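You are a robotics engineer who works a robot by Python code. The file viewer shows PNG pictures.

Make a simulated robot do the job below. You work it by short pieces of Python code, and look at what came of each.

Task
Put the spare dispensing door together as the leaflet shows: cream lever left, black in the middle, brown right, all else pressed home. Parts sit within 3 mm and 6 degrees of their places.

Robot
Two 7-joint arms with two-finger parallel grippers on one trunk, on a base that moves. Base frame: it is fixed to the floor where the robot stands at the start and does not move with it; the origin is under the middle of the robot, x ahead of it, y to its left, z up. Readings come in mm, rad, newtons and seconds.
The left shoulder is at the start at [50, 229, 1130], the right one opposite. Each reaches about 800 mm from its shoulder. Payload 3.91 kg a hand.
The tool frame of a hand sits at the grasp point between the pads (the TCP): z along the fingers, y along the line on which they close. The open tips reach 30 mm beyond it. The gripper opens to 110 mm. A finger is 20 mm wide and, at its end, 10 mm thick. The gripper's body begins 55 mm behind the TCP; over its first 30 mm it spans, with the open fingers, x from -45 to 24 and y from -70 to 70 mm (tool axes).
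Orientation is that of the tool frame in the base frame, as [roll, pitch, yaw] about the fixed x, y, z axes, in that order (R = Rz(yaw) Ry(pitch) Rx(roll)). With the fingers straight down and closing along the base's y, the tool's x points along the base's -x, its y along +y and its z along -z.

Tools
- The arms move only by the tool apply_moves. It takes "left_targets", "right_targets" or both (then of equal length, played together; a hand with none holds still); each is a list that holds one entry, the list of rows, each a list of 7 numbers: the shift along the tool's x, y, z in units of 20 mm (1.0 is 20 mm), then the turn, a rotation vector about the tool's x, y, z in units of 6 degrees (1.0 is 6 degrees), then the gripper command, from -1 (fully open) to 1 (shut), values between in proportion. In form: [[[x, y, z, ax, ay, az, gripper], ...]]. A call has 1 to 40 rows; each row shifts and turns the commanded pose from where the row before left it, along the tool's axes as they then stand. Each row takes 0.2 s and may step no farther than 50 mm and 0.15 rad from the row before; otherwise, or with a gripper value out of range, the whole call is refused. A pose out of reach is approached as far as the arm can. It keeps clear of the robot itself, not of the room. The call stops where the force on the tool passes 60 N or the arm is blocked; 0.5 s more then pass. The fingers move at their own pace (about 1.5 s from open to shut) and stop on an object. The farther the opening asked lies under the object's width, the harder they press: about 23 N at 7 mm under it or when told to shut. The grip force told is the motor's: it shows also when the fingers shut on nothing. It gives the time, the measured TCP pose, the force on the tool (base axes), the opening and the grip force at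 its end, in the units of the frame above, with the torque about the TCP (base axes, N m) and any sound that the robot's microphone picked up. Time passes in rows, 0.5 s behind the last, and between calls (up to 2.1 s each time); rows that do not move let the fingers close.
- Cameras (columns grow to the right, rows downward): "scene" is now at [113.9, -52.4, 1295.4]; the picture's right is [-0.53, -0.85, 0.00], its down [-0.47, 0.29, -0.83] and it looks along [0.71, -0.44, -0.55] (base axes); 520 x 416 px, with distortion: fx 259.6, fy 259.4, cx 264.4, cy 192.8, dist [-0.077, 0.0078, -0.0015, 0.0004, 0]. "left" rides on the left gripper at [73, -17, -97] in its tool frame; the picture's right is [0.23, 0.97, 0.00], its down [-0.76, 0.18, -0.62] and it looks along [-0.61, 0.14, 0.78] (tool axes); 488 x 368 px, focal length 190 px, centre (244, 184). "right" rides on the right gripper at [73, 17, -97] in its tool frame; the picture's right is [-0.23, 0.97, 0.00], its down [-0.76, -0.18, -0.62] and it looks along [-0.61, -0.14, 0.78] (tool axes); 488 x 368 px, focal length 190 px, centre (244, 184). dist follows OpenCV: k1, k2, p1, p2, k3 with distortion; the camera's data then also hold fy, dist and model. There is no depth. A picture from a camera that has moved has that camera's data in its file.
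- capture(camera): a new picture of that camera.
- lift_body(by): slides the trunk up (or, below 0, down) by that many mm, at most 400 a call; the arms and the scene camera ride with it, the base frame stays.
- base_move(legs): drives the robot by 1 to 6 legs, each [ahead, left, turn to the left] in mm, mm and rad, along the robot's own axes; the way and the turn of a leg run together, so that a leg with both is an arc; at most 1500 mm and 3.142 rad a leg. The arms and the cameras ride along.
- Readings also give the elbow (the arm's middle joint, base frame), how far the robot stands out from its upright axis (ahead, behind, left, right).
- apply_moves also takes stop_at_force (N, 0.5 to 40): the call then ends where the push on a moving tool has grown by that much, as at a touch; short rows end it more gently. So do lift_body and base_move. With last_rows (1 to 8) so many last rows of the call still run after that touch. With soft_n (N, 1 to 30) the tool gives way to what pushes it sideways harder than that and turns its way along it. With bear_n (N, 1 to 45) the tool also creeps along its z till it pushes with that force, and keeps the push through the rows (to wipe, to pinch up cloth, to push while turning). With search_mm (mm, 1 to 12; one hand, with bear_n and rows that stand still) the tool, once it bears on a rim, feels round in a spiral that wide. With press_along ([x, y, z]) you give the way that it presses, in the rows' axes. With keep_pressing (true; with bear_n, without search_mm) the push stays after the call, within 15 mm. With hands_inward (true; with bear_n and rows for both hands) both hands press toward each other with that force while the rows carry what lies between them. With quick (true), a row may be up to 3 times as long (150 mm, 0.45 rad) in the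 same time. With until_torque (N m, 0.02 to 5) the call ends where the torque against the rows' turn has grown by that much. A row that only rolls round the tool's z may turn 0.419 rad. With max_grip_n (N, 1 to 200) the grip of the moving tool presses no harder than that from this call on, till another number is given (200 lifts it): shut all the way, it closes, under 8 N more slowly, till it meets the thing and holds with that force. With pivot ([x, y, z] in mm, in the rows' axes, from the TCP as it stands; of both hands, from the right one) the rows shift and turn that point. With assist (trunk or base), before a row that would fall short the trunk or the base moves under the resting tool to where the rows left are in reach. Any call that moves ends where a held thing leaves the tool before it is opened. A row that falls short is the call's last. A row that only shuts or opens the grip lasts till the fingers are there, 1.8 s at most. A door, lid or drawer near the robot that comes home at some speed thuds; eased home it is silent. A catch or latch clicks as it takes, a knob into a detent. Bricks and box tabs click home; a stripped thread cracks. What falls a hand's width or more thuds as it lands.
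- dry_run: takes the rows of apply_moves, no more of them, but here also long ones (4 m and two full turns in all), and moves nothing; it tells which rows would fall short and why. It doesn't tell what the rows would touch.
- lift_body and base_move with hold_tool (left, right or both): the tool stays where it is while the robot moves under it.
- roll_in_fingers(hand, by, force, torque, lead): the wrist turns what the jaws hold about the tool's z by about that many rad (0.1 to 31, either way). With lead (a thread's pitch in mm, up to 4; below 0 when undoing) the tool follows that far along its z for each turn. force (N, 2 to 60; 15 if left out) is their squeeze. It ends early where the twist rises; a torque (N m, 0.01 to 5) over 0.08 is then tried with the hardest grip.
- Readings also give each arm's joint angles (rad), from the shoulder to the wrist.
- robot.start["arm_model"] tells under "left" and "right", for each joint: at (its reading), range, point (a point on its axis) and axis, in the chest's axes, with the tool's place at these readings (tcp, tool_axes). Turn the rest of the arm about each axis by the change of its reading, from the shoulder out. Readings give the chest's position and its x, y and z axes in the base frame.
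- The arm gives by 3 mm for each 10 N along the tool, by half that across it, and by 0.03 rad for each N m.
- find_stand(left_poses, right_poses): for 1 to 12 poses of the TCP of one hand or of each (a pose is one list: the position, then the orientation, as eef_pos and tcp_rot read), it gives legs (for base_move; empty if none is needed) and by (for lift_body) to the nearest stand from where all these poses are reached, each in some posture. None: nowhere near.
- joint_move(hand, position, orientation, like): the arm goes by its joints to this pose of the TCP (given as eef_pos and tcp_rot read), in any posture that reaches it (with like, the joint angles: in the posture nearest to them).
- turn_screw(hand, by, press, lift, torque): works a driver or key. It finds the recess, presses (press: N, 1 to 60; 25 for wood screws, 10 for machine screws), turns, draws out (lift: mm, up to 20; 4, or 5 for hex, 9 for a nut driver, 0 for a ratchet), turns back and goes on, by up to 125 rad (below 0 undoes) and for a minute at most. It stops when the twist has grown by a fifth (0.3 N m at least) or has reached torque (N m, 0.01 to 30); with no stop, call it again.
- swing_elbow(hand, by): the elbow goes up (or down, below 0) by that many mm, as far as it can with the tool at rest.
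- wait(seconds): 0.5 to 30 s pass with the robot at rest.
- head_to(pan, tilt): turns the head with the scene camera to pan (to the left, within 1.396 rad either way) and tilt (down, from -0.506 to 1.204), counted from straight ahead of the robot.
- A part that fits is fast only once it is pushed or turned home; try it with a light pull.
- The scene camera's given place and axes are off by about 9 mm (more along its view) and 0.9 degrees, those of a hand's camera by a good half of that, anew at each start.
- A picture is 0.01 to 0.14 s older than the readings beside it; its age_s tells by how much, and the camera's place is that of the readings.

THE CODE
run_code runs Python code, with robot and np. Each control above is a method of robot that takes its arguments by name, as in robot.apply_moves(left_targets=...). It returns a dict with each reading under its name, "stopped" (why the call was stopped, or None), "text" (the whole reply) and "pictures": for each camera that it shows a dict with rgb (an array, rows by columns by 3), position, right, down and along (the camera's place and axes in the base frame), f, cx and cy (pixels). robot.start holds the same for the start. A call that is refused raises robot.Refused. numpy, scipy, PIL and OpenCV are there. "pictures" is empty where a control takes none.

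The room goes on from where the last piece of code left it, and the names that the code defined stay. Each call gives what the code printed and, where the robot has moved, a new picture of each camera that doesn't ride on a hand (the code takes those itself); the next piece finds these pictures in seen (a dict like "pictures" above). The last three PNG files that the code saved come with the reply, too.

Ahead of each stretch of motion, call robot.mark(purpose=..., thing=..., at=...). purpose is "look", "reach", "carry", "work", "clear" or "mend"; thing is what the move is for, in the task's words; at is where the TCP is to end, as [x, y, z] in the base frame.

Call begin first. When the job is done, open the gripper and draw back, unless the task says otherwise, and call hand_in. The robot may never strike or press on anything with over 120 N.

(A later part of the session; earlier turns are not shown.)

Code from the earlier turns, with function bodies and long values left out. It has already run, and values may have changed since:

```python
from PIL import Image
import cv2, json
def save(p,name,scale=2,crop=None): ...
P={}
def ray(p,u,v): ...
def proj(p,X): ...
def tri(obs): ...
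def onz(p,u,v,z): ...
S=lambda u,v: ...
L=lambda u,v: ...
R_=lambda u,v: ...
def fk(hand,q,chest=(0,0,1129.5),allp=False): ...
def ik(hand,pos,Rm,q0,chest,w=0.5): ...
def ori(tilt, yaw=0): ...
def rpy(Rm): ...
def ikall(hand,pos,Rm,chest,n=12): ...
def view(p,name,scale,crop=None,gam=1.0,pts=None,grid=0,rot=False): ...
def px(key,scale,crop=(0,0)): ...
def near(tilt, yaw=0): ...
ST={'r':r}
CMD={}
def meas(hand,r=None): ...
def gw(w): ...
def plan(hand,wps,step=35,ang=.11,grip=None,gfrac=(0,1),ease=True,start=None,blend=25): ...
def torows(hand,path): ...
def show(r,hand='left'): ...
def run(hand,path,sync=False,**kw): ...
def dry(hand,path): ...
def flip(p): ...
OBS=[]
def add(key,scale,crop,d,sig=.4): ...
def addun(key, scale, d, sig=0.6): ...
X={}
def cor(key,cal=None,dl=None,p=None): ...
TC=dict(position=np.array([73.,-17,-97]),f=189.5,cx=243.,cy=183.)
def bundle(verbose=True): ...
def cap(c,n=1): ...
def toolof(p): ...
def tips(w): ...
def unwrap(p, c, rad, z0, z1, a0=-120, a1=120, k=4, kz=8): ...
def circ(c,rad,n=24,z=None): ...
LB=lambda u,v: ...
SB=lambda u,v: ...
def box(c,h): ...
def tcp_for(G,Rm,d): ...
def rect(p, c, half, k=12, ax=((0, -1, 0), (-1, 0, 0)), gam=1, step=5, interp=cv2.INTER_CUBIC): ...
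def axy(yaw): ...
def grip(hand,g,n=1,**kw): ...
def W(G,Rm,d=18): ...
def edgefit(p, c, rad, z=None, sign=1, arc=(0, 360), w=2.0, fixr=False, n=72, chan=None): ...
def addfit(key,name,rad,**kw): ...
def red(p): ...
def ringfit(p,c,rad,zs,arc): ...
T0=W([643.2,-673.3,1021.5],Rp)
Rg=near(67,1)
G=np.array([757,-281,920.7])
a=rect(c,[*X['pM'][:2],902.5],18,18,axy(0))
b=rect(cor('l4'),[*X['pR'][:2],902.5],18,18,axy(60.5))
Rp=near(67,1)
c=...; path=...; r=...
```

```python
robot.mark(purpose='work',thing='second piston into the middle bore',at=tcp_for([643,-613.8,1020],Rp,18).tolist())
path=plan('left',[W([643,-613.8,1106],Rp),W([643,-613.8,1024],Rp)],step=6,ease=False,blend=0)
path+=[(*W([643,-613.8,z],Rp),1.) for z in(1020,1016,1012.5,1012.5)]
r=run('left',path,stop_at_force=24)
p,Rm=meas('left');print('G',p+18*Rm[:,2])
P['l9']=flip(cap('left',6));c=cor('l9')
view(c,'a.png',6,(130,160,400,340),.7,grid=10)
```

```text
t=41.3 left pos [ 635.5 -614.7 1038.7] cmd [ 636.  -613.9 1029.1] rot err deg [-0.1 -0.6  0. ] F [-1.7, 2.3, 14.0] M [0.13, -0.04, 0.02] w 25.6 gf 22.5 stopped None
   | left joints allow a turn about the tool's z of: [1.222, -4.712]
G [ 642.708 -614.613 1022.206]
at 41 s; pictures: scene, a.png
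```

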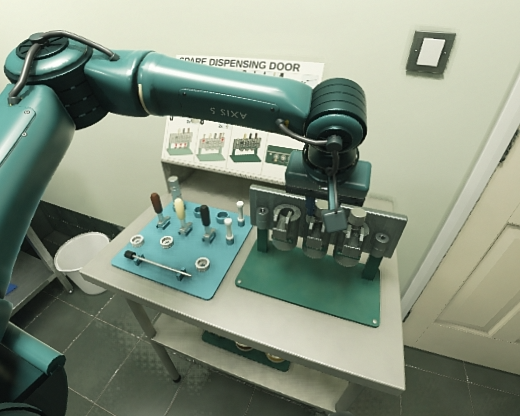

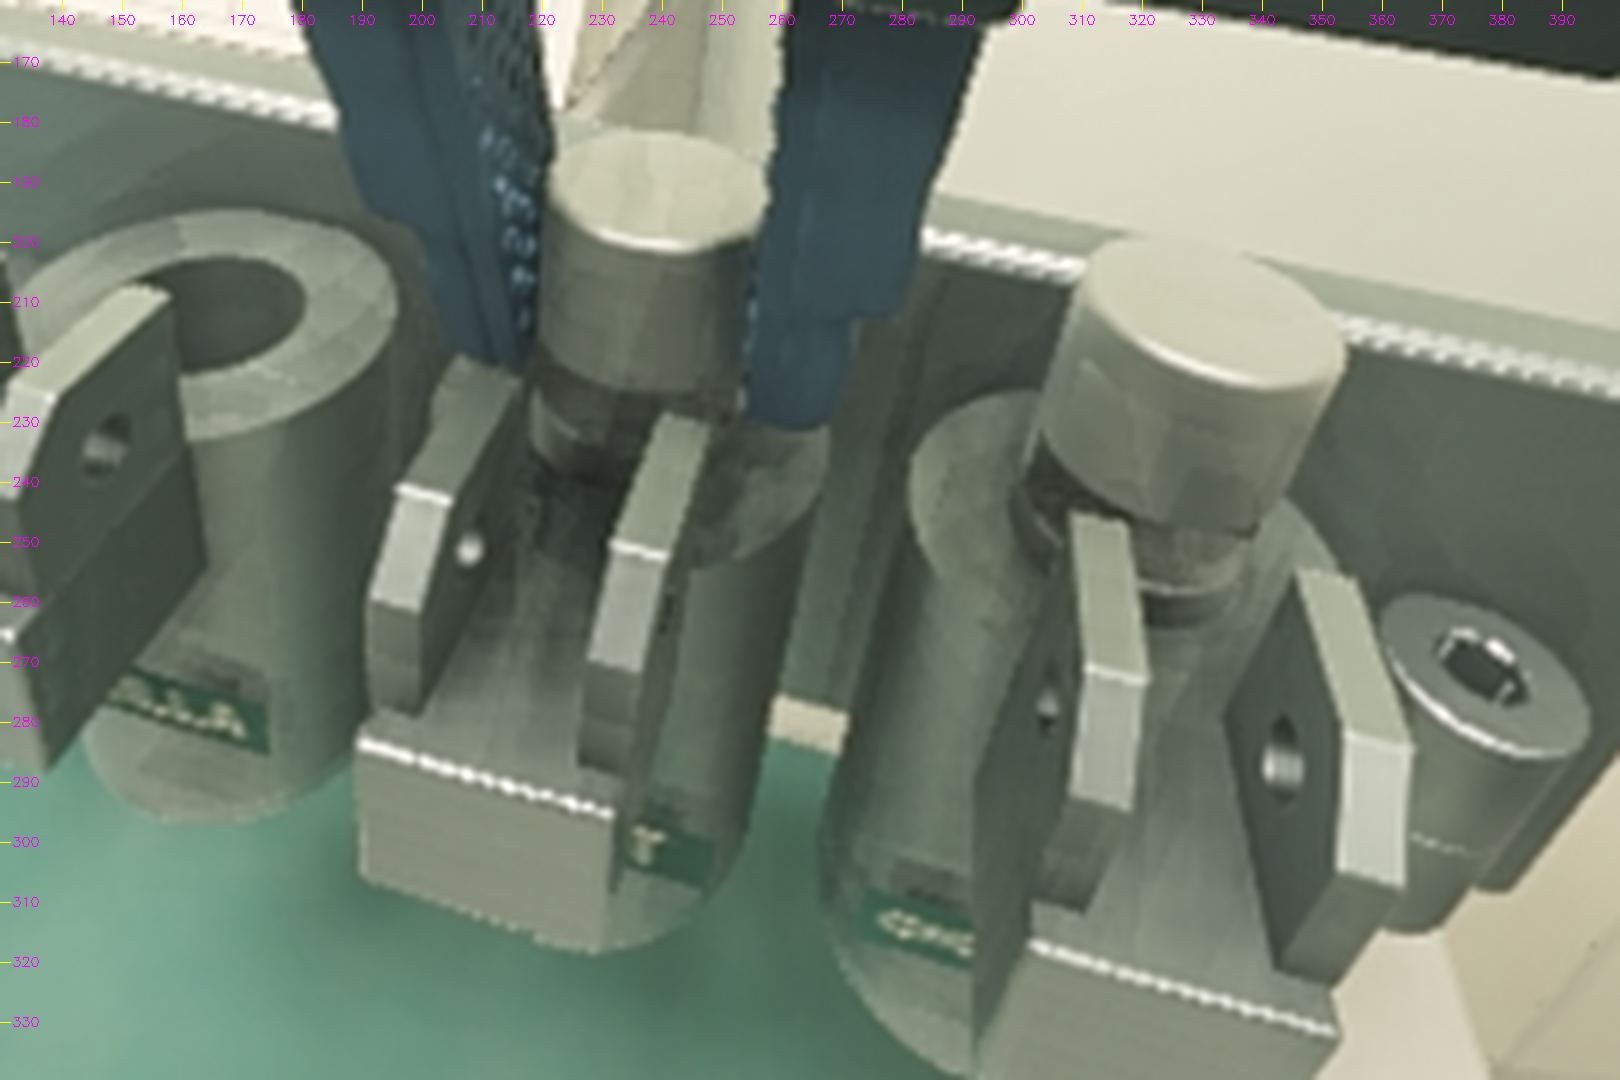

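```python
add('l9',6,(130,160),dict(eL2=(105,448),eR2i=(1283,759),hR=(1483,668),fMl=(357,738),fMr=(615,815),fRl=(1028,941),fRr=(1337,1033),tM=(658,191),tR=(1213,312)),.45)
add('l8',5,(110,170),dict(hL=(162,517),hR=(1139,817),eL2=(275,739),eL1=(172,706),tR=(939,655),fLl=(98,819),fLr=(226,872),gF=(5,517)),.5)
OBS.pop()
add('s7',8,(245,175),dict(tR=(906,310),hL=(138,294),hR=(1093,509)),.5)
addfit('l8','bL',12.9,fixr=True);addfit('l8','bM',12.9,arc=(-110,125),fixr=True);addfit('l9','bL',12.9,arc=(60,270),fixr=True)
bundle(['bL','bM','bR','tR','eL1','eL2','eM1','eM2','hL','hR','fRl','fRr','fMl','fMr','fLl','fLr'])
c=cor('l9')
for n,uv in(('bM',(658,191)),('bR',(1213,312))):
    o,d=ray(c,130+uv[0]/6-.42,160+uv[1]/6-.42);t=np.dot(X[n][:2]-o[:2],d[:2])/np.dot(d[:2],d[:2]);print(n,'top',o+t*d)
a=rect(c,[*X['bR'][:2],1003.5],18,18,axy(0),.6);cv2.circle(a,(324,324),225,(255,0,0),1)
b=rect(c,[*X['bM'][:2],1003.5],18,18,axy(0),.6);cv2.circle(b,(324,324),225,(255,0,0),1)
Image.fromarray(np.hstack([a,b])).save('a.png')
q0=np.array(r['left_joint angles']);ch=np.array(r['chest position']);print(q0,ch)
qf=q0.copy();qf[4]+=np.pi;qf[5]*=-1;qf[6]+=np.pi
q=qf
for G_,R_t in [((700,-400,1120),near(67,-20)),((757,-210.5,990),near(67,-50)),((757,-210.5,921),near(67,-50)),((757,-210.5,921),near(67,-57)),((720,-300,1100),near(67,-30)),((644,-553,1120),near(67,5)),((644,-553,1020),near(67,5)),((678,-211,900),near(70,0)),((610,-673,1080),near(70,0)),((555,-207,845),near(90,-90)),((610,-520,1015),near(90,-90))]:
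    q,e=ik('left',tcp_for(G_,R_t,18),R_t,q,ch);print(G_,q,round(e,1),fk('left',q,ch,True)[2][3])
```

```text
l8 bL [ 644.9 -552.9  998.1] 12.9 0.29
l8 bM [ 644.4 -613.1  998.1] 12.9 0.14
l9 bL [ 644.  -552.8  998.1] 12.9 0.21
s [ 6.4 -4.4 -9. ] [-0.02  0.12 -0.52] sd [1.8 1.8 1.2] [0.19 0.17 0.13]
l [ 3.2 -1.4  5.6] [-0.02  0.03 -0.36] sd [0.3 0.4 0.5] [0.12 0.09 0.09]
r [-1.2  0.8 -4.8] [ 0.48 -0.09 -0.31] sd [2.  2.1 1.9] [0.22 0.18 0.18]
bL [ 644.5 -552.6  998. ] [0.6 0.5 0.8] [('s1', 0.0), ('l5', 0.2), ('l1f', 0.1), ('r5', 1.1), ('l6', 0.1), ('l8', 0.1), ('l9', 0.1)]
bM [ 644.1 -612.8  998.1] [0.6 0.4 0.8] [('s1', 0.2), ('l5', 0.1), ('l1f', 0.0), ('r5', 0.4), ('l6', 0.0), ('l8', 0.0)]
bR [ 643.8 -672.6  998.1] [0.7 0.4 0.8] [('s1', 0.2), ('l5', 0.1), ('l1f', 0.1), ('r5', 1.0)]
eL1 [ 610.1 -545.2 1008.6] [1.  1.6 2.5] [('l5', 0.3), ('l8', 0.2)]
eL2 [ 610.3 -564.7 1008.1] [0.6 0.7 0.9] [('l5', 0.3), ('r5', 0.5), ('l6', 0.2), ('l9', 0.5), ('l8', 0.2)]
eM1 [ 610.5 -604.7 1007.5] [0.8 0.9 1.2] [('l5', 0.2), ('l6', 0.1)]
eM2 [ 610.7 -624.2 1007.1] [0.8 0.8 1.2] [('l5', 0.3), ('r5', 0.3), ('l6', 0.1)]
fLl [ 595.1 -541.   998.9] [0.8 1.5 2.6] [('l5', 0.8), ('l1f', 0.4), ('l8', 0.5)]
fLr [ 595.  -564.9  998.2] [0.8 1.2 2.3] [('l5', 0.1), ('l1f', 0.5), ('l8', 0.2)]
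fMl [ 594.8 -600.3  997.8] [0.6 0.6 0.9] [('l5', 0.6), ('l1f', 0.2), ('l6', 0.1), ('l9', 0.2)]
fMr [ 594.7 -624.6  998. ] [0.6 0.5 0.9] [('l5', 0.6), ('l1f', 0.8), ('l6', 0.2), ('l9', 0.2)]
fRl [ 594.5 -660.2  997.8] [0.6 0.4 0.9] [('l6', 0.2), ('l9', 0.3)]
fRr [ 594.5 -684.3  998. ] [0.6 0.4 0.9] [('l6', 0.0), ('l9', 0.0)]
hL [ 656.5 -501.5  978.9] [0.7 0.7 0.9] [('l1f', 0.4), ('s1', 0.6), ('s0', 0.2), ('l5', 0.2), ('l8', 0.1), ('s7', 0.3)]
hR [ 656.  -724.5  979. ] [0.8 0.5 0.9] [('l1f', 0.1), ('s1', 0.6), ('l5', 0.1), ('l6', 0.7), ('l9', 0.1), ('l8', 0.4), ('s7', 0.2)]
tR [ 643.9 -673.1 1030.7] [1.1 0.5 1. ] [('l9', 0.2), ('l8', 0.3), ('s7', 0.3)]
bM top [ 644.13  -612.974 1031.189]
bR top [ 643.588 -673.105 1030.83 ]
[ 1.983  0.394 -1.77   1.84  -1.623  1.386 -1.674] [ 163.9 -655.3 1128.5]
(700, -400, 1120) [ 2.033  0.907 -1.629  1.608  1.725 -1.489  0.373] 0.0 [ 399.444 -194.45  1219.645]
(757, -210.5, 990) [ 1.678  0.955 -1.571  0.9    1.886 -1.436 -0.933] 0.0 [ 408.191 -184.855 1149.571]
(757, -210.5, 921) [ 1.544  0.967 -1.583  0.919  1.908 -1.298 -0.972] 0.0 [ 406.405 -182.575 1123.212]
(757, -210.5, 921) [ 1.538  0.925 -1.568  0.83   1.934 -1.36  -1.134] 0.0 [ 416.293 -190.754 1121.9  ]
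(720, -300, 1100) [ 1.898  1.026 -1.525  1.389  1.738 -1.523 -0.128] 0.0 [ 381.998 -171.65  1186.681]
(644, -553, 1120) [ 2.065  0.541 -1.584  1.775  1.645 -1.621  1.314] 0.0 [ 457.05  -283.837 1259.156]
(644, -553, 1020) [ 1.91   0.575 -1.693  1.919  1.462 -1.476  1.434] 0.0 [ 470.203 -274.356 1216.308]
(678, -211, 900) [ 1.703  1.286 -1.837  1.622  1.477 -1.101  0.366] 0.0 [ 319.358 -134.254 1137.24 ]
(610, -673, 1080) [ 2.094  0.22  -1.681  1.695  1.732 -1.48   1.459] 0.0 [ 480.72  -378.244 1280.111]
(555, -207, 845) [ 1.782  1.422 -2.047  1.792  1.542 -1.304 -1.205] 0.0 [ 277.931 -122.377 1132.897]
(610, -520, 1015) [ 2.007  0.617 -1.83   1.768  1.917 -1.507 -0.478] 0.0 [ 455.336 -262.654 1235.352]
at 41 s; pictures: a.png
```

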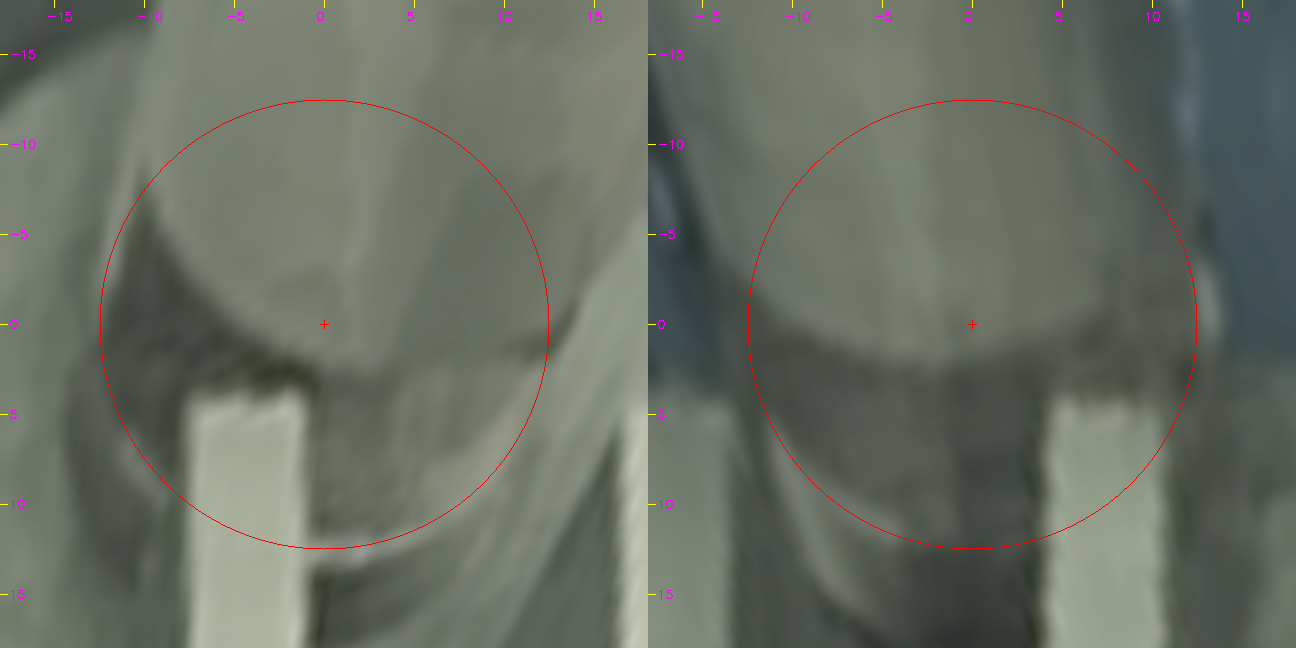

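```python
robot.mark(purpose='clear',thing='second piston',at=tcp_for([635,-600,1095],Rp,18).tolist())
T0=W([643,-613.8,1022],Rp)
r=run('left',[(T0[0],T0[1],1.),(T0[0],T0[1],gw(42))])
path=plan('left',[W([643,-613.8,1060],Rp),W([635,-590,1100],Rp)],step=30,grip=gw(48),gfrac=(.5,1),ease=False)
r=run('left',path)
q0=np.array(r['left_joint angles']);ch=np.array(r['chest position'])
Rg=near(67,-54);Th=tcp_for([757.3,-210.5,1005],Rg,18)
q1,e=ik('left',Th,Rg,np.array([1.678,0.955,-1.571,0.9,1.886,-1.436,-0.933]),ch);print(q1,e)
for t in np.linspace(0,1,11):
    p,Rm=fk('left',q0+(q1-q0)*t,ch);print(round(t,1),p.round(),'tip',(p+30*Rm[:,2]).round(),'cam',(p+Rm@[80,-17,-105]).round(),'off line',np.linalg.norm(np.cross(p-CMD['left'][0],(Th-CMD['left'][0])/np.linalg.norm(Th-CMD['left'][0]))).round())
```

```text
t=42.1 left pos [ 636.  -613.3 1038.4] cmd [ 636.  -613.9 1038.6] rot err deg [-0.3  0.1  0.2] F [-0.2, 0.0, 0.1] M [-0.04, -0.01, -0.01] w 41.6 gf 0.0 stopped None
   | left joints allow a turn about the tool's z of: [1.222, -4.712]
t=43.5 left pos [ 627.9 -588.7 1117. ] cmd [ 628.  -590.1 1116.6] rot err deg [ 0.1 -0.   0. ] F [0.2, -0.8, 0.9] M [0.02, 0.01, -0.01] w 47.8 gf 0.2 stopped None
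   | left joints allow a turn about the tool's z of: [1.222, -5.236]
[ 1.707  0.925 -1.562  0.838  1.896 -1.502 -1.017] 0.0004900907136106993
0.0 [ 628. -590. 1115.] tip [ 639. -589. 1087.] cam [ 513. -609. 1180.] off line 2.0
0.1 [ 620. -640. 1124.] tip [ 625. -652. 1097.] cam [ 528. -631. 1220.] off line 9.0
0.2 [ 637. -675. 1176.] tip [ 639. -698. 1157.] cam [ 566. -633. 1280.] off line 53.0
0.3 [ 689. -671. 1247.] tip [ 695. -699. 1239.] cam [ 629. -597. 1340.] off line 141.0
0.4 [ 766. -615. 1305.] tip [ 781. -641. 1308.] cam [ 703. -522. 1376.] off line 234.0
0.5 [ 845. -514. 1322.] tip [ 868. -532. 1329.] cam [ 768. -418. 1372.] off line 295.0
0.6 [ 897. -395. 1287.] tip [ 926. -402. 1290.] cam [ 804. -308. 1326.] off line 300.0
0.7 [ 908. -290. 1212.] tip [ 937. -288. 1205.] cam [ 804. -217. 1254.] off line 248.0
0.8 [ 877. -222. 1124.] tip [ 901. -218. 1106.] cam [ 773. -158. 1177.] off line 161.0
0.9 [ 819. -198. 1053.] tip [ 835. -199. 1028.] cam [ 724. -131. 1118.] off line 71.0
1.0 [ 753. -205. 1022.] tip [ 760. -214.  994.] cam [ 672. -122. 1087.] off line 0.0
at 44 s; pictures: scene
```

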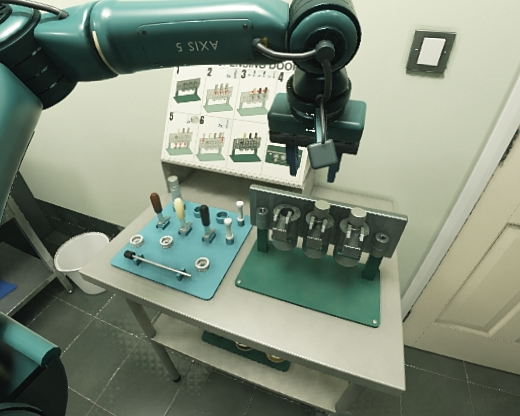

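```python
Rm1=near(60,-35);T1=np.array([650,-250,1150.])
q1,e=ik('left',T1,Rm1,np.array([1.9,1.1,-1.55,1.5,1.8,-1.4,-0.5]),ch);print(q1,e)
d=(T1-CMD['left'][0]);d/=np.linalg.norm(d)
for t in np.linspace(0,1,11):
    p,Rm=fk('left',q0+(q1-q0)*t,ch);print(round(t,1),'tip',(p+30*Rm[:,2]).round(),'off line',np.linalg.norm(np.cross(p-CMD['left'][0],d)).round())
robot.mark(purpose='reach',thing='third piston',at=T1.tolist())
try:
    r=robot.joint_move(hand='left',position=T1.tolist(),orientation=rpy(Rm1),like=q1.tolist());ST['r']=r
    CMD['left']=(T1,Rm1);show(r);print(r['left_joint angles'])
except robot.Refused as e: print('refused',e)
```

```text
[ 2.002  1.276 -1.504  1.545  1.847 -1.549 -0.271] 0.00047530330491595446
0.0 tip [ 639. -589. 1087.] off line 2.0
0.1 tip [ 609. -647. 1103.] off line 28.0
0.2 tip [ 600. -690. 1168.] off line 82.0
0.3 tip [ 625. -695. 1260.] off line 158.0
0.4 tip [ 679. -649. 1346.] off line 231.0
0.5 tip [ 745. -560. 1393.] off line 277.0
0.6 tip [ 799. -450. 1386.] off line 279.0
0.7 tip [ 822. -349. 1329.] off line 238.0
0.8 tip [ 803. -282. 1246.] off line 167.0
0.9 tip [ 746. -255. 1170.] off line 84.0
1.0 tip [ 662. -259. 1124.] off line 0.0
t=48.5 left pos [ 650.5 -249.3 1150.7] cmd [ 650. -250. 1150.] rot err deg [-0.3  0.   0.2] F [0.2, 0.7, 0.0] M [0.01, 0.04, -0.01] w 47.8 gf 0.1 stopped None
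[1.906, 1.288, -1.405, 1.559, 1.824, -1.553, -0.267]
at 48 s; pictures: scene
```

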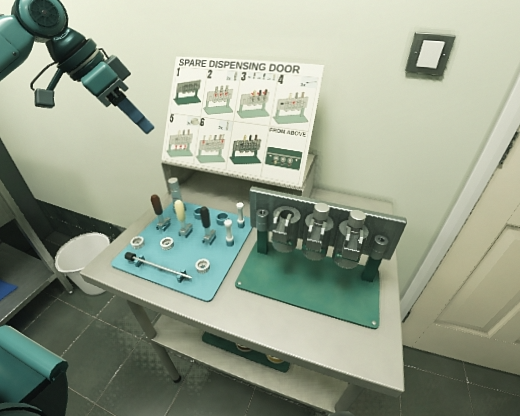

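```python
P['l10']=flip(cap('left',6))
Rg=near(67,-57);G=np.array([757.3,-210.5,921])
robot.mark(purpose='reach',thing='third piston',at=tcp_for(G,Rg,18).tolist())
path=plan('left',[W(G+[0,0,70],Rg),W(G,Rg)],step=30,blend=18)
dry('left',path)
r=run('left',path);print(r['left_joint angles'])
P['l11']=flip(cap('left',6));c=cor('l11');print(toolof(P['l11'])[0])
view(c,'a.png',3,None,.8,pts=proj(c,np.vstack([circ(X[n],12.5) for n in('pL','tR')])),grid=20)
view(cor('l10'),'b.png',3,None,.8,grid=20)
```

```text
11 rows: every row is in reach
t=51.1 left pos [ 754.6 -203.8  938.9] cmd [ 753.5 -204.6  937.6] rot err deg [ 0.2  0.  -0.1] F [0.2, 0.1, 0.2] M [0.01, -0.02, -0.02] w 47.8 gf 0.0 stopped None
   | left joints allow a turn about the tool's z of: [1.745, -4.189]
[1.499, 0.927, -1.497, 0.831, 1.888, -1.374, -1.133]
[ 755.202 -203.348  938.812]
at 51 s; pictures: scene, a.png, b.png
```

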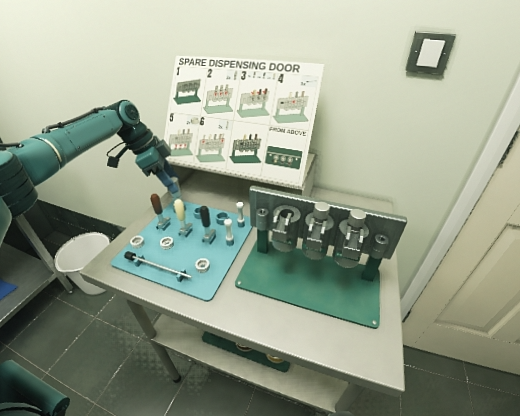

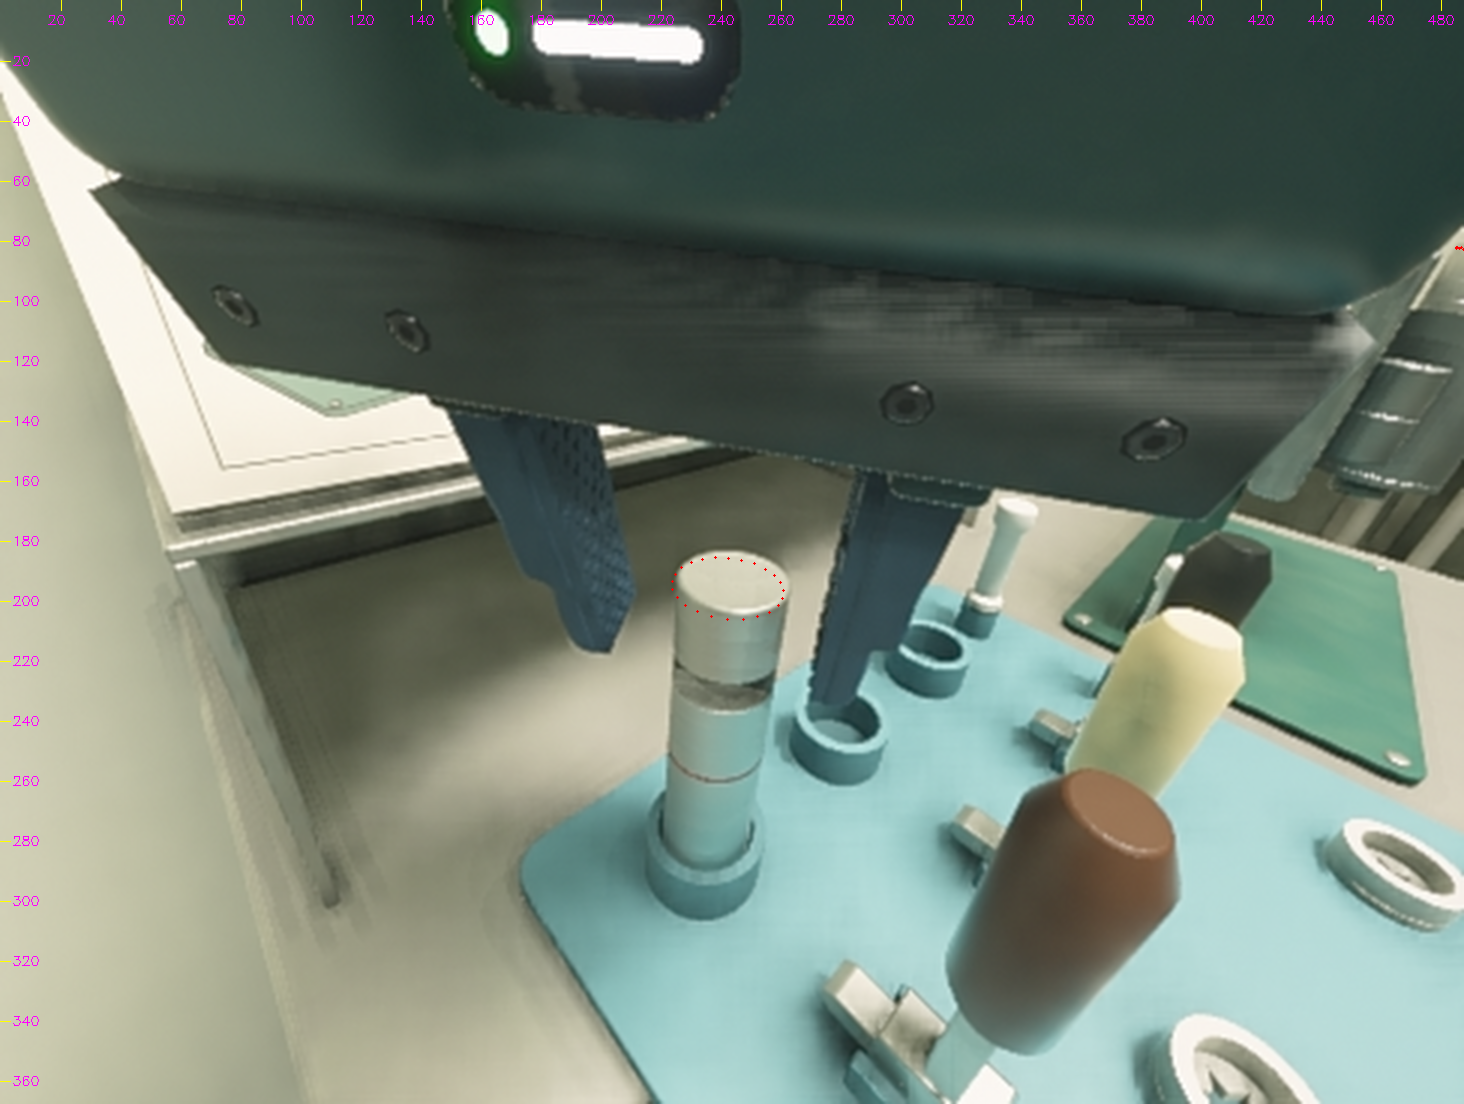

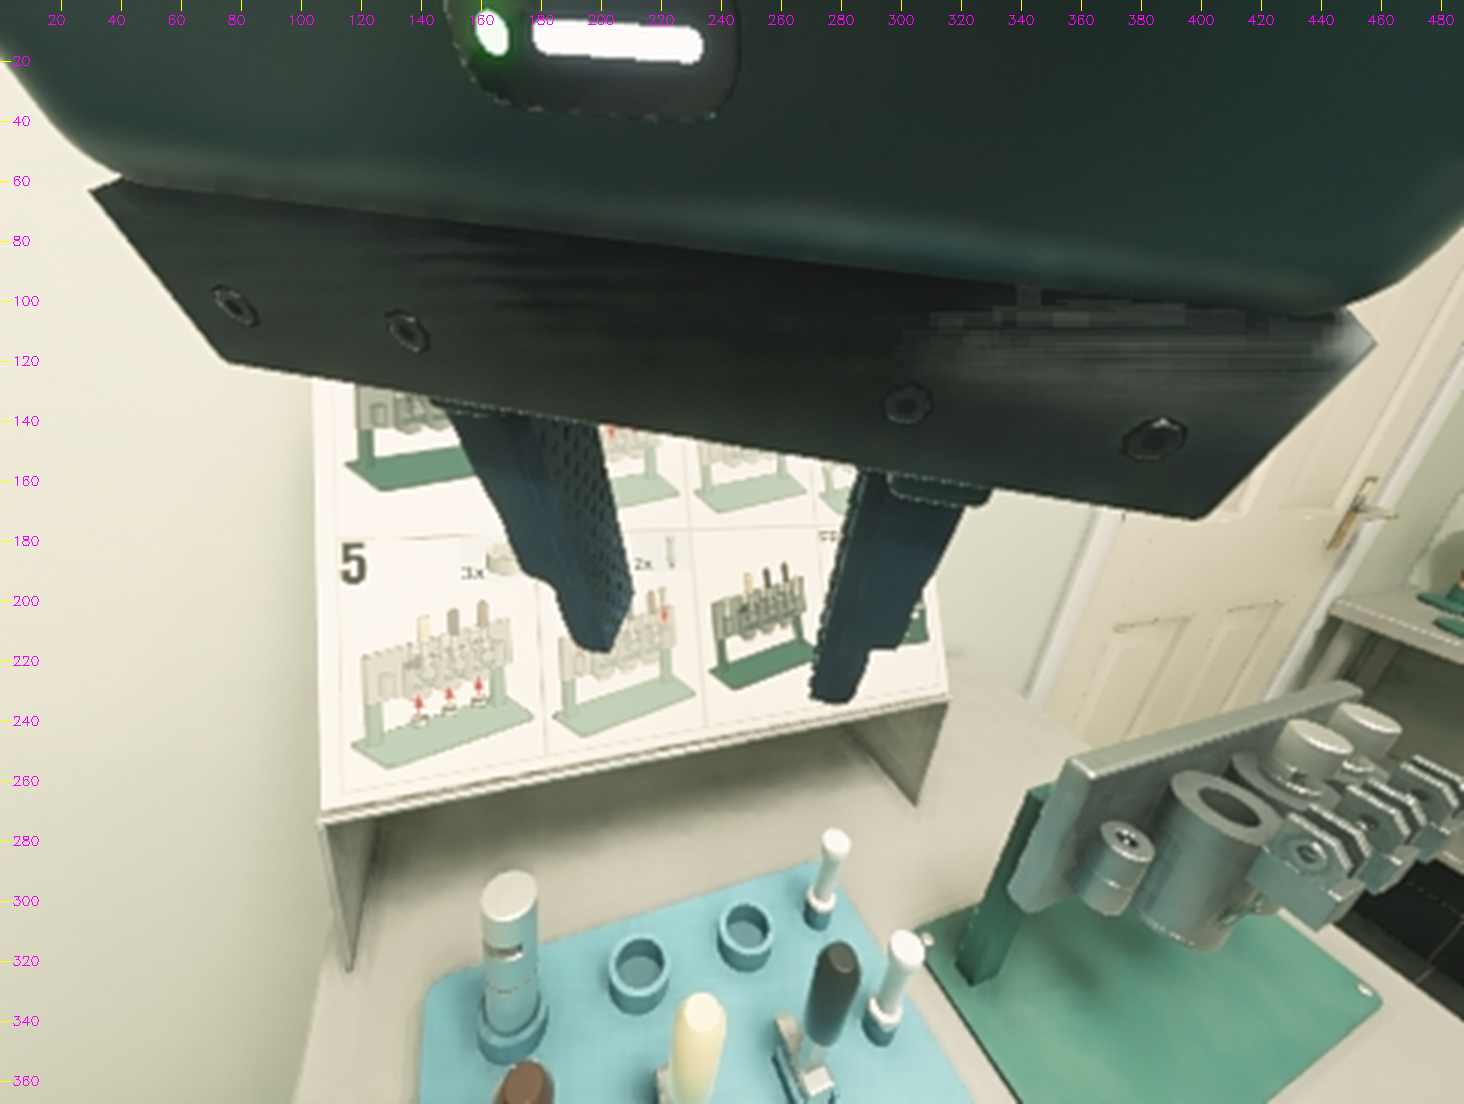

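```python
add('l11',3,(0,0),dict(pL=(731,583),brown=(1118,812),cream=(1203,629),black=(1237,543),gB=(1019,508),sL=(1398,759),sR=(1384,568),sB=(1082,620)),.5)
add('l10',3,(0,0),dict(pL=(510,888),brown=(523,1082),cream=(702,1012),black=(840,957),gB=(836,842),gF=(907,946),sL=(1365,990),sB=(927,940),hL=(1127,840),tM=(1316,736),tR=(1367,717),legR=(917,805)),.5)
bundle(['pL','brown','cream','black','gB','gF','tM','tR','hL'])
c=cor('l11')
a=rect(c,[*X['pL'][:2],902.8],18,18,axy(-58));cv2.circle(a,(324,324),225,(255,0,0),1)
b=rect(cor('l7'),[*X['pM'][:2],902.8],18,18,axy(0));cv2.circle(b,(324,324),225,(255,0,0),1)
Image.fromarray(np.hstack([a,b])).save('a.png')
def intool(key,Xw):
    c=cor(key);tc=cor('l',None,np.zeros(6),TC)
    M=np.stack([c['right'],c['down'],c['along']],1);Mt=np.stack([tc['right'],tc['down'],tc['along']],1)
    return (Mt@M.T@(np.atleast_2d(Xw)-c['position']).T).T+tc['position']
print(intool('l11',X['pL']),intool('l7',X['pM']),intool('l4',X['pR']))
view(cor('l10'),'b.png',10,(370,225,488,325),.8,grid=10)
```

```text
s [ 5.8 -3.8 -9. ] [ 0.05  0.2  -0.52] sd [1.8 1.8 1.2] [0.18 0.17 0.13]
l [ 3.1 -1.6  5.4] [-0.07  0.1  -0.35] sd [0.3 0.3 0.5] [0.1  0.08 0.08]
r [-1.3  1.3 -4.8] [ 0.53 -0.05 -0.26] sd [2.1 2.2 1.9] [0.23 0.18 0.18]
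black [ 679.1 -351.3  932.1] [0.4 0.4 0.5] [('l3', 0.1), ('l1f', 1.0), ('s1', 0.2), ('l4', 0.2), ('l5', 0.8), ('l11', 0.6), ('l10', 1.0)]
brown [ 678.9 -211.8  932.5] [0.5 0.4 0.5] [('l3', 0.1), ('l1f', 0.7), ('s1', 0.2), ('l11', 0.1), ('l10', 0.4)]
cream [ 678.7 -281.6  932.6] [0.4 0.4 0.5] [('l3', 0.1), ('l1f', 0.4), ('s1', 0.4), ('l4', 0.4), ('l7', 0.2), ('l11', 0.1), ('l10', 0.3)]
gB [ 755.9 -406.8  899.2] [0.5 0.4 0.6] [('l3', 0.6), ('s1', 0.4), ('s0', 0.5), ('l0f', 0.4), ('l4', 0.5), ('l11', 0.4), ('l10', 0.5)]
gF [ 686.7 -406.   899.2] [0.5 0.4 0.6] [('l1f', 0.3), ('s1', 0.1), ('s0', 0.1), ('l0f', 0.6), ('l4', 0.3), ('l5', 1.6), ('r0f', 0.1), ('l10', 0.3)]
hL [ 656.8 -501.2  978.5] [0.6 0.6 0.7] [('l1f', 0.4), ('s1', 0.4), ('s0', 0.6), ('l5', 0.3), ('l8', 0.1), ('s7', 0.1), ('l10', 0.4)]
pL [ 757.2 -211.5  930.9] [0.5 0.5 0.5] [('l3', 0.3), ('l1f', 0.5), ('s1', 0.1), ('s0', 0.2), ('l5', 0.1), ('l7', 0.7), ('l11', 0.2), ('l10', 2.0)]
tM [ 644.8 -612.8 1030.6] [0.8 0.5 0.7] [('l9', 0.1), ('l10', 0.4)]
tR [ 644.4 -673.4 1030.2] [0.8 0.5 0.8] [('l9', 0.2), ('l8', 0.3), ('s7', 0.2), ('l10', 0.2)]
[[-4.485 -2.651 10.582]] [[-4.779  0.314  9.333]] [[-2.88   0.968  8.216]]
at 51 s; pictures: a.png, b.png
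```

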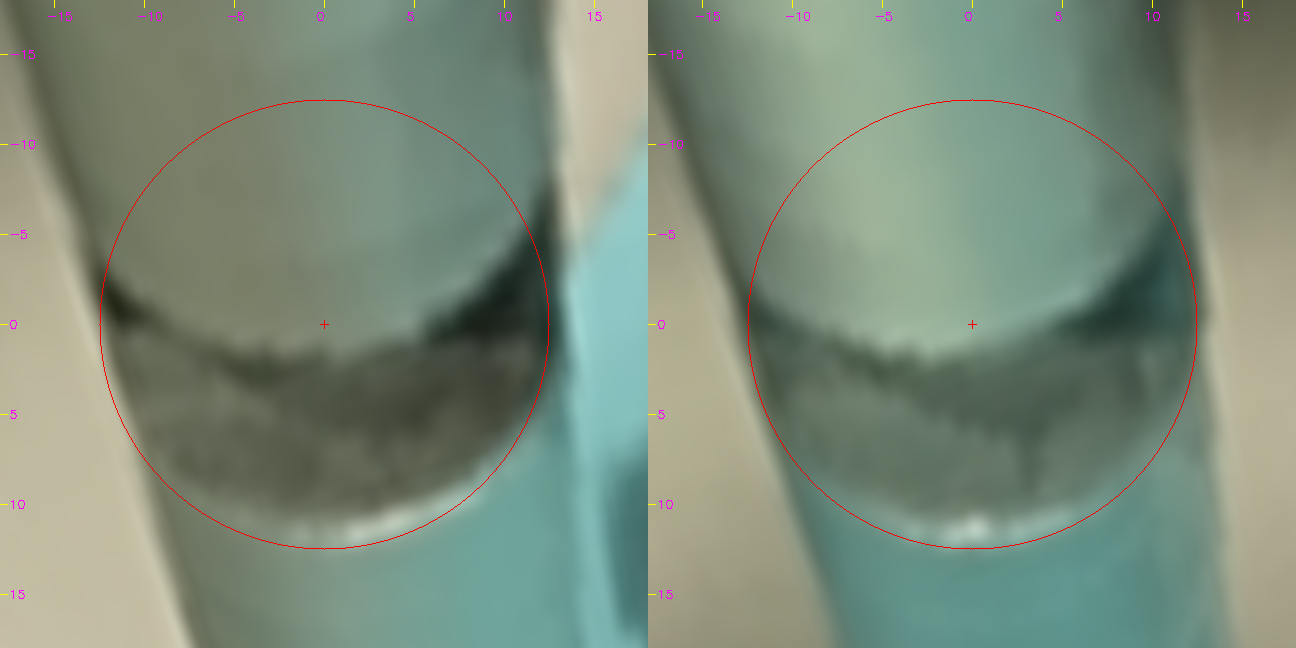

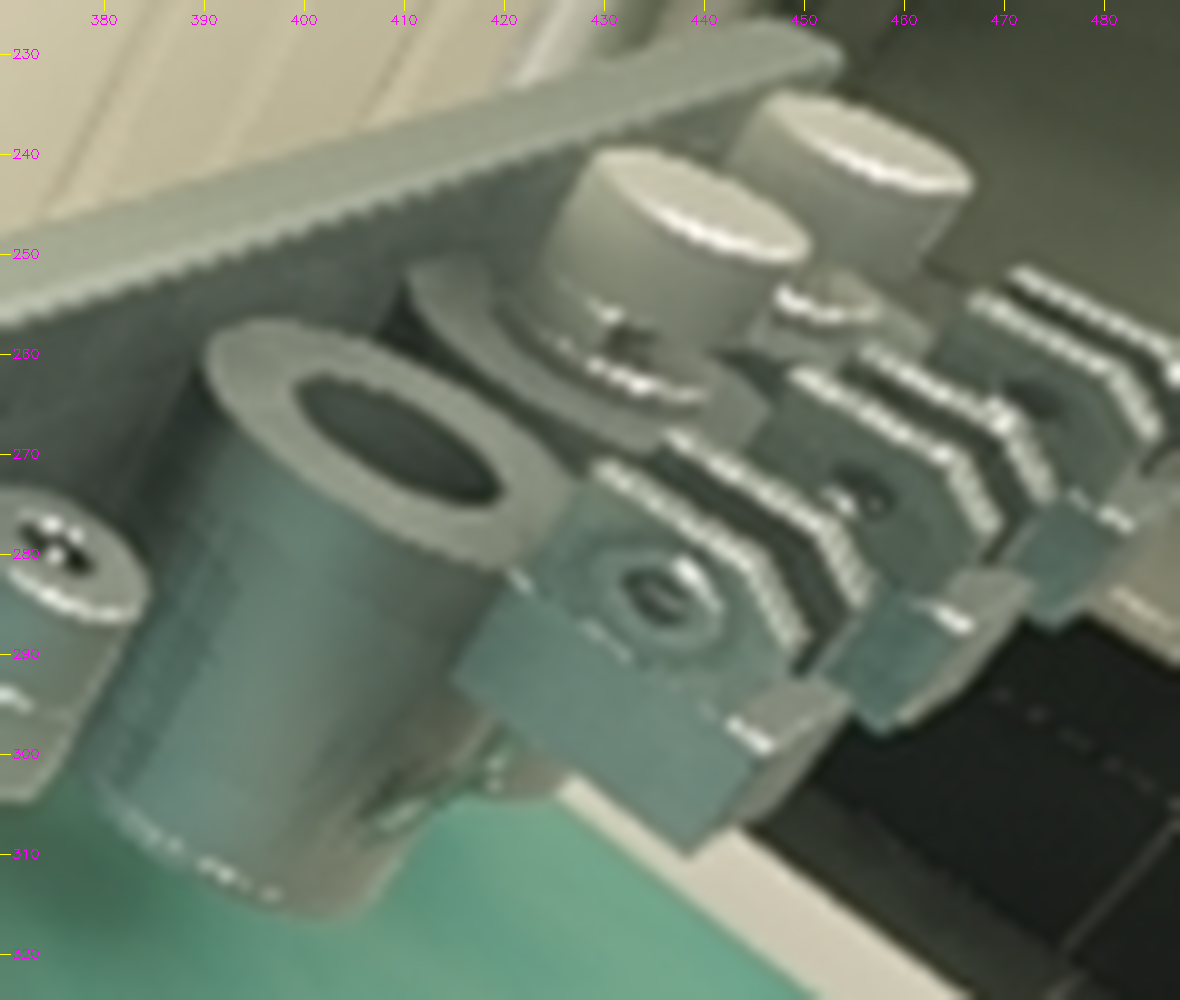

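```python
T=CMD['left'][0]-3.0*Rg[:,1]+[0,0,-.7]
r=run('left',[(T,Rg,gw(40)),(T,Rg,1.)])
G=T+18*Rg[:,2]
Rp=near(67,2.8)
robot.mark(purpose='carry',thing='third piston',at=tcp_for([643.6,-553,1115],Rp,18).tolist())
if 20<r['left_gripper_width']<27:
    path=plan('left',[W(G+[0,0,70],Rg),W([730,-260,1095],near(67,-42)),W([670,-420,1142],near(67,-14)),W([645,-535,1142],Rp),W([643.6,-553,1130],Rp),W([643.6,-553,1116],Rp)],step=32,ang=.12,blend=18)
    r=run('left',path);print(r['left_joint angles'])
    P['l12']=flip(cap('left',6));c=cor('l12');print(toolof(P['l12'])[0],CMD['left'][0])
    Gtop=toolof(P['l12'])[0]+18*CMD['left'][1][:,2]+[0,0,10]
    print('bore',edgefit(c,X['bL'],12.9,arc=(-110,125),fixr=True))
    print('top',edgefit(c,Gtop,12.3,sign=-1,arc=(-70,70),w=2.5,fixr=True))
    sc=ringfit(c,Gtop,12.5,0,(-65,80))
    for dz in(51,92.5):
        g=[(sc(x,y,Gtop[2]-dz),x,y) for x in np.arange(638,652,.2) for y in np.arange(-559,-547,.2)];print(dz,np.round(max(g),1))
    view(c,'a.png',5,(140,170,440,368),.8,grid=10)
```

```text
t=51.8 left pos [ 750.9 -205.4  938.5] cmd [ 751.  -206.2  936.9] rot err deg [ 0.1 -0.1  0. ] F [1.1, -0.2, 0.6] M [0.01, -0.05, 0.02] w 25.6 gf 23.3 stopped None
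   | left joints allow a turn about the tool's z of: [1.745, -4.189]
t=56.1 left pos [ 636.5 -553.  1134. ] cmd [ 636.6 -553.3 1132.6] rot err deg [0.  0.  0.1] F [-0.5, -0.5, -3.3] M [-0.03, 0.02, -0.03] w 25.5 gf 22.8 stopped None
   | left joints allow a turn about the tool's z of: [4.189, -1.745]
[2.026, 0.562, -1.559, 1.808, 1.62, -1.62, 1.292]
[ 637.132 -553.874 1132.466] [ 636.575 -553.344 1132.569]
bore (array([ 644.455, -554.742,  997.896]), 12.9, np.float64(0.11105141086941094))
top (array([ 644.293, -553.535, 1125.897]), 12.3, np.float64(0.3328773680865984))
51 [   7.7  645.  -553.6]
92.5 [   9.9  645.  -554. ]
at 56 s; pictures: scene, a.png
```

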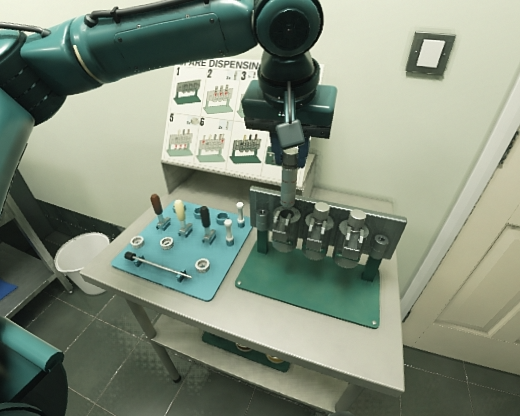

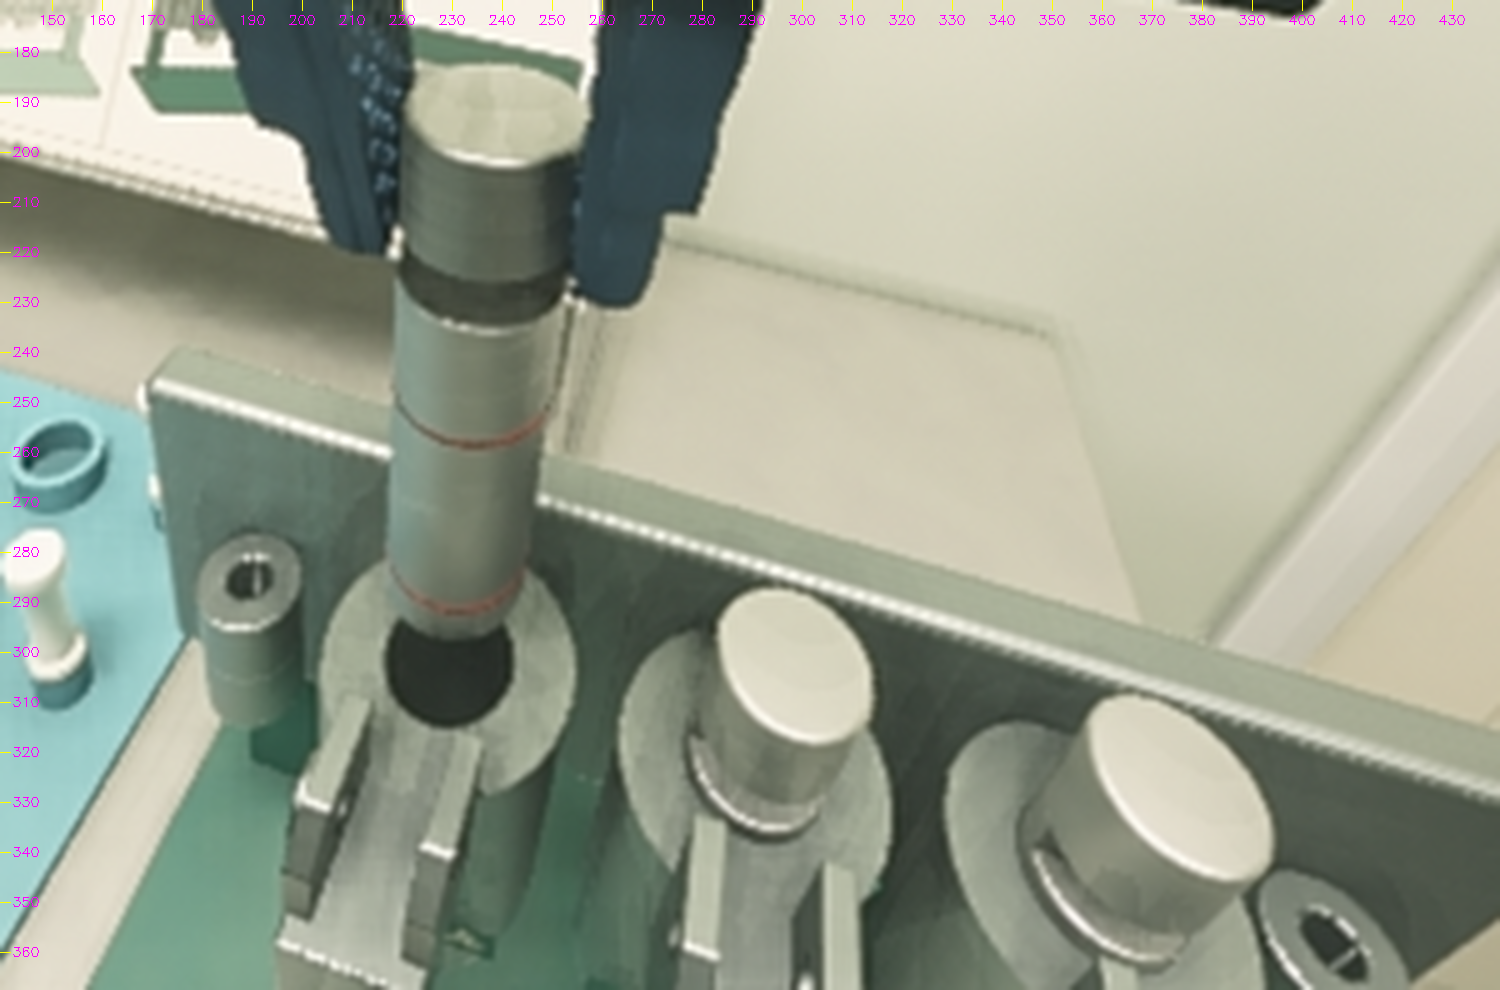

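```python
xy=[643.3,-553.8]
robot.mark(purpose='work',thing='third piston into the left bore',at=tcp_for(xy+[1020],Rp,18).tolist())
path=plan('left',[W(xy+[1106],Rp),W(xy+[1024],Rp)],step=6,ease=False,blend=0)
path+=[(*W(xy+[z],Rp),1.) for z in(1020,1016,1012.5,1012.5)]
r=run('left',path,stop_at_force=24)
p,Rm=meas('left');print('G',p+18*Rm[:,2])
P['l13']=flip(cap('left',6));c=cor('l13')
view(c,'a.png',5,(150,160,470,340),.7,grid=10)
```

```text
t=60.7 left pos [ 635.2 -553.9 1038.8] cmd [ 636.3 -554.1 1029.1] rot err deg [-0.  -0.8  0.1] F [-3.5, 0.9, 15.3] M [0.09, -0.03, 0.07] w 25.6 gf 22.9 stopped None
   | left joints allow a turn about the tool's z of: [4.363, -1.571]
G [ 642.449 -553.554 1022.328]
at 61 s; pictures: scene, a.png
```

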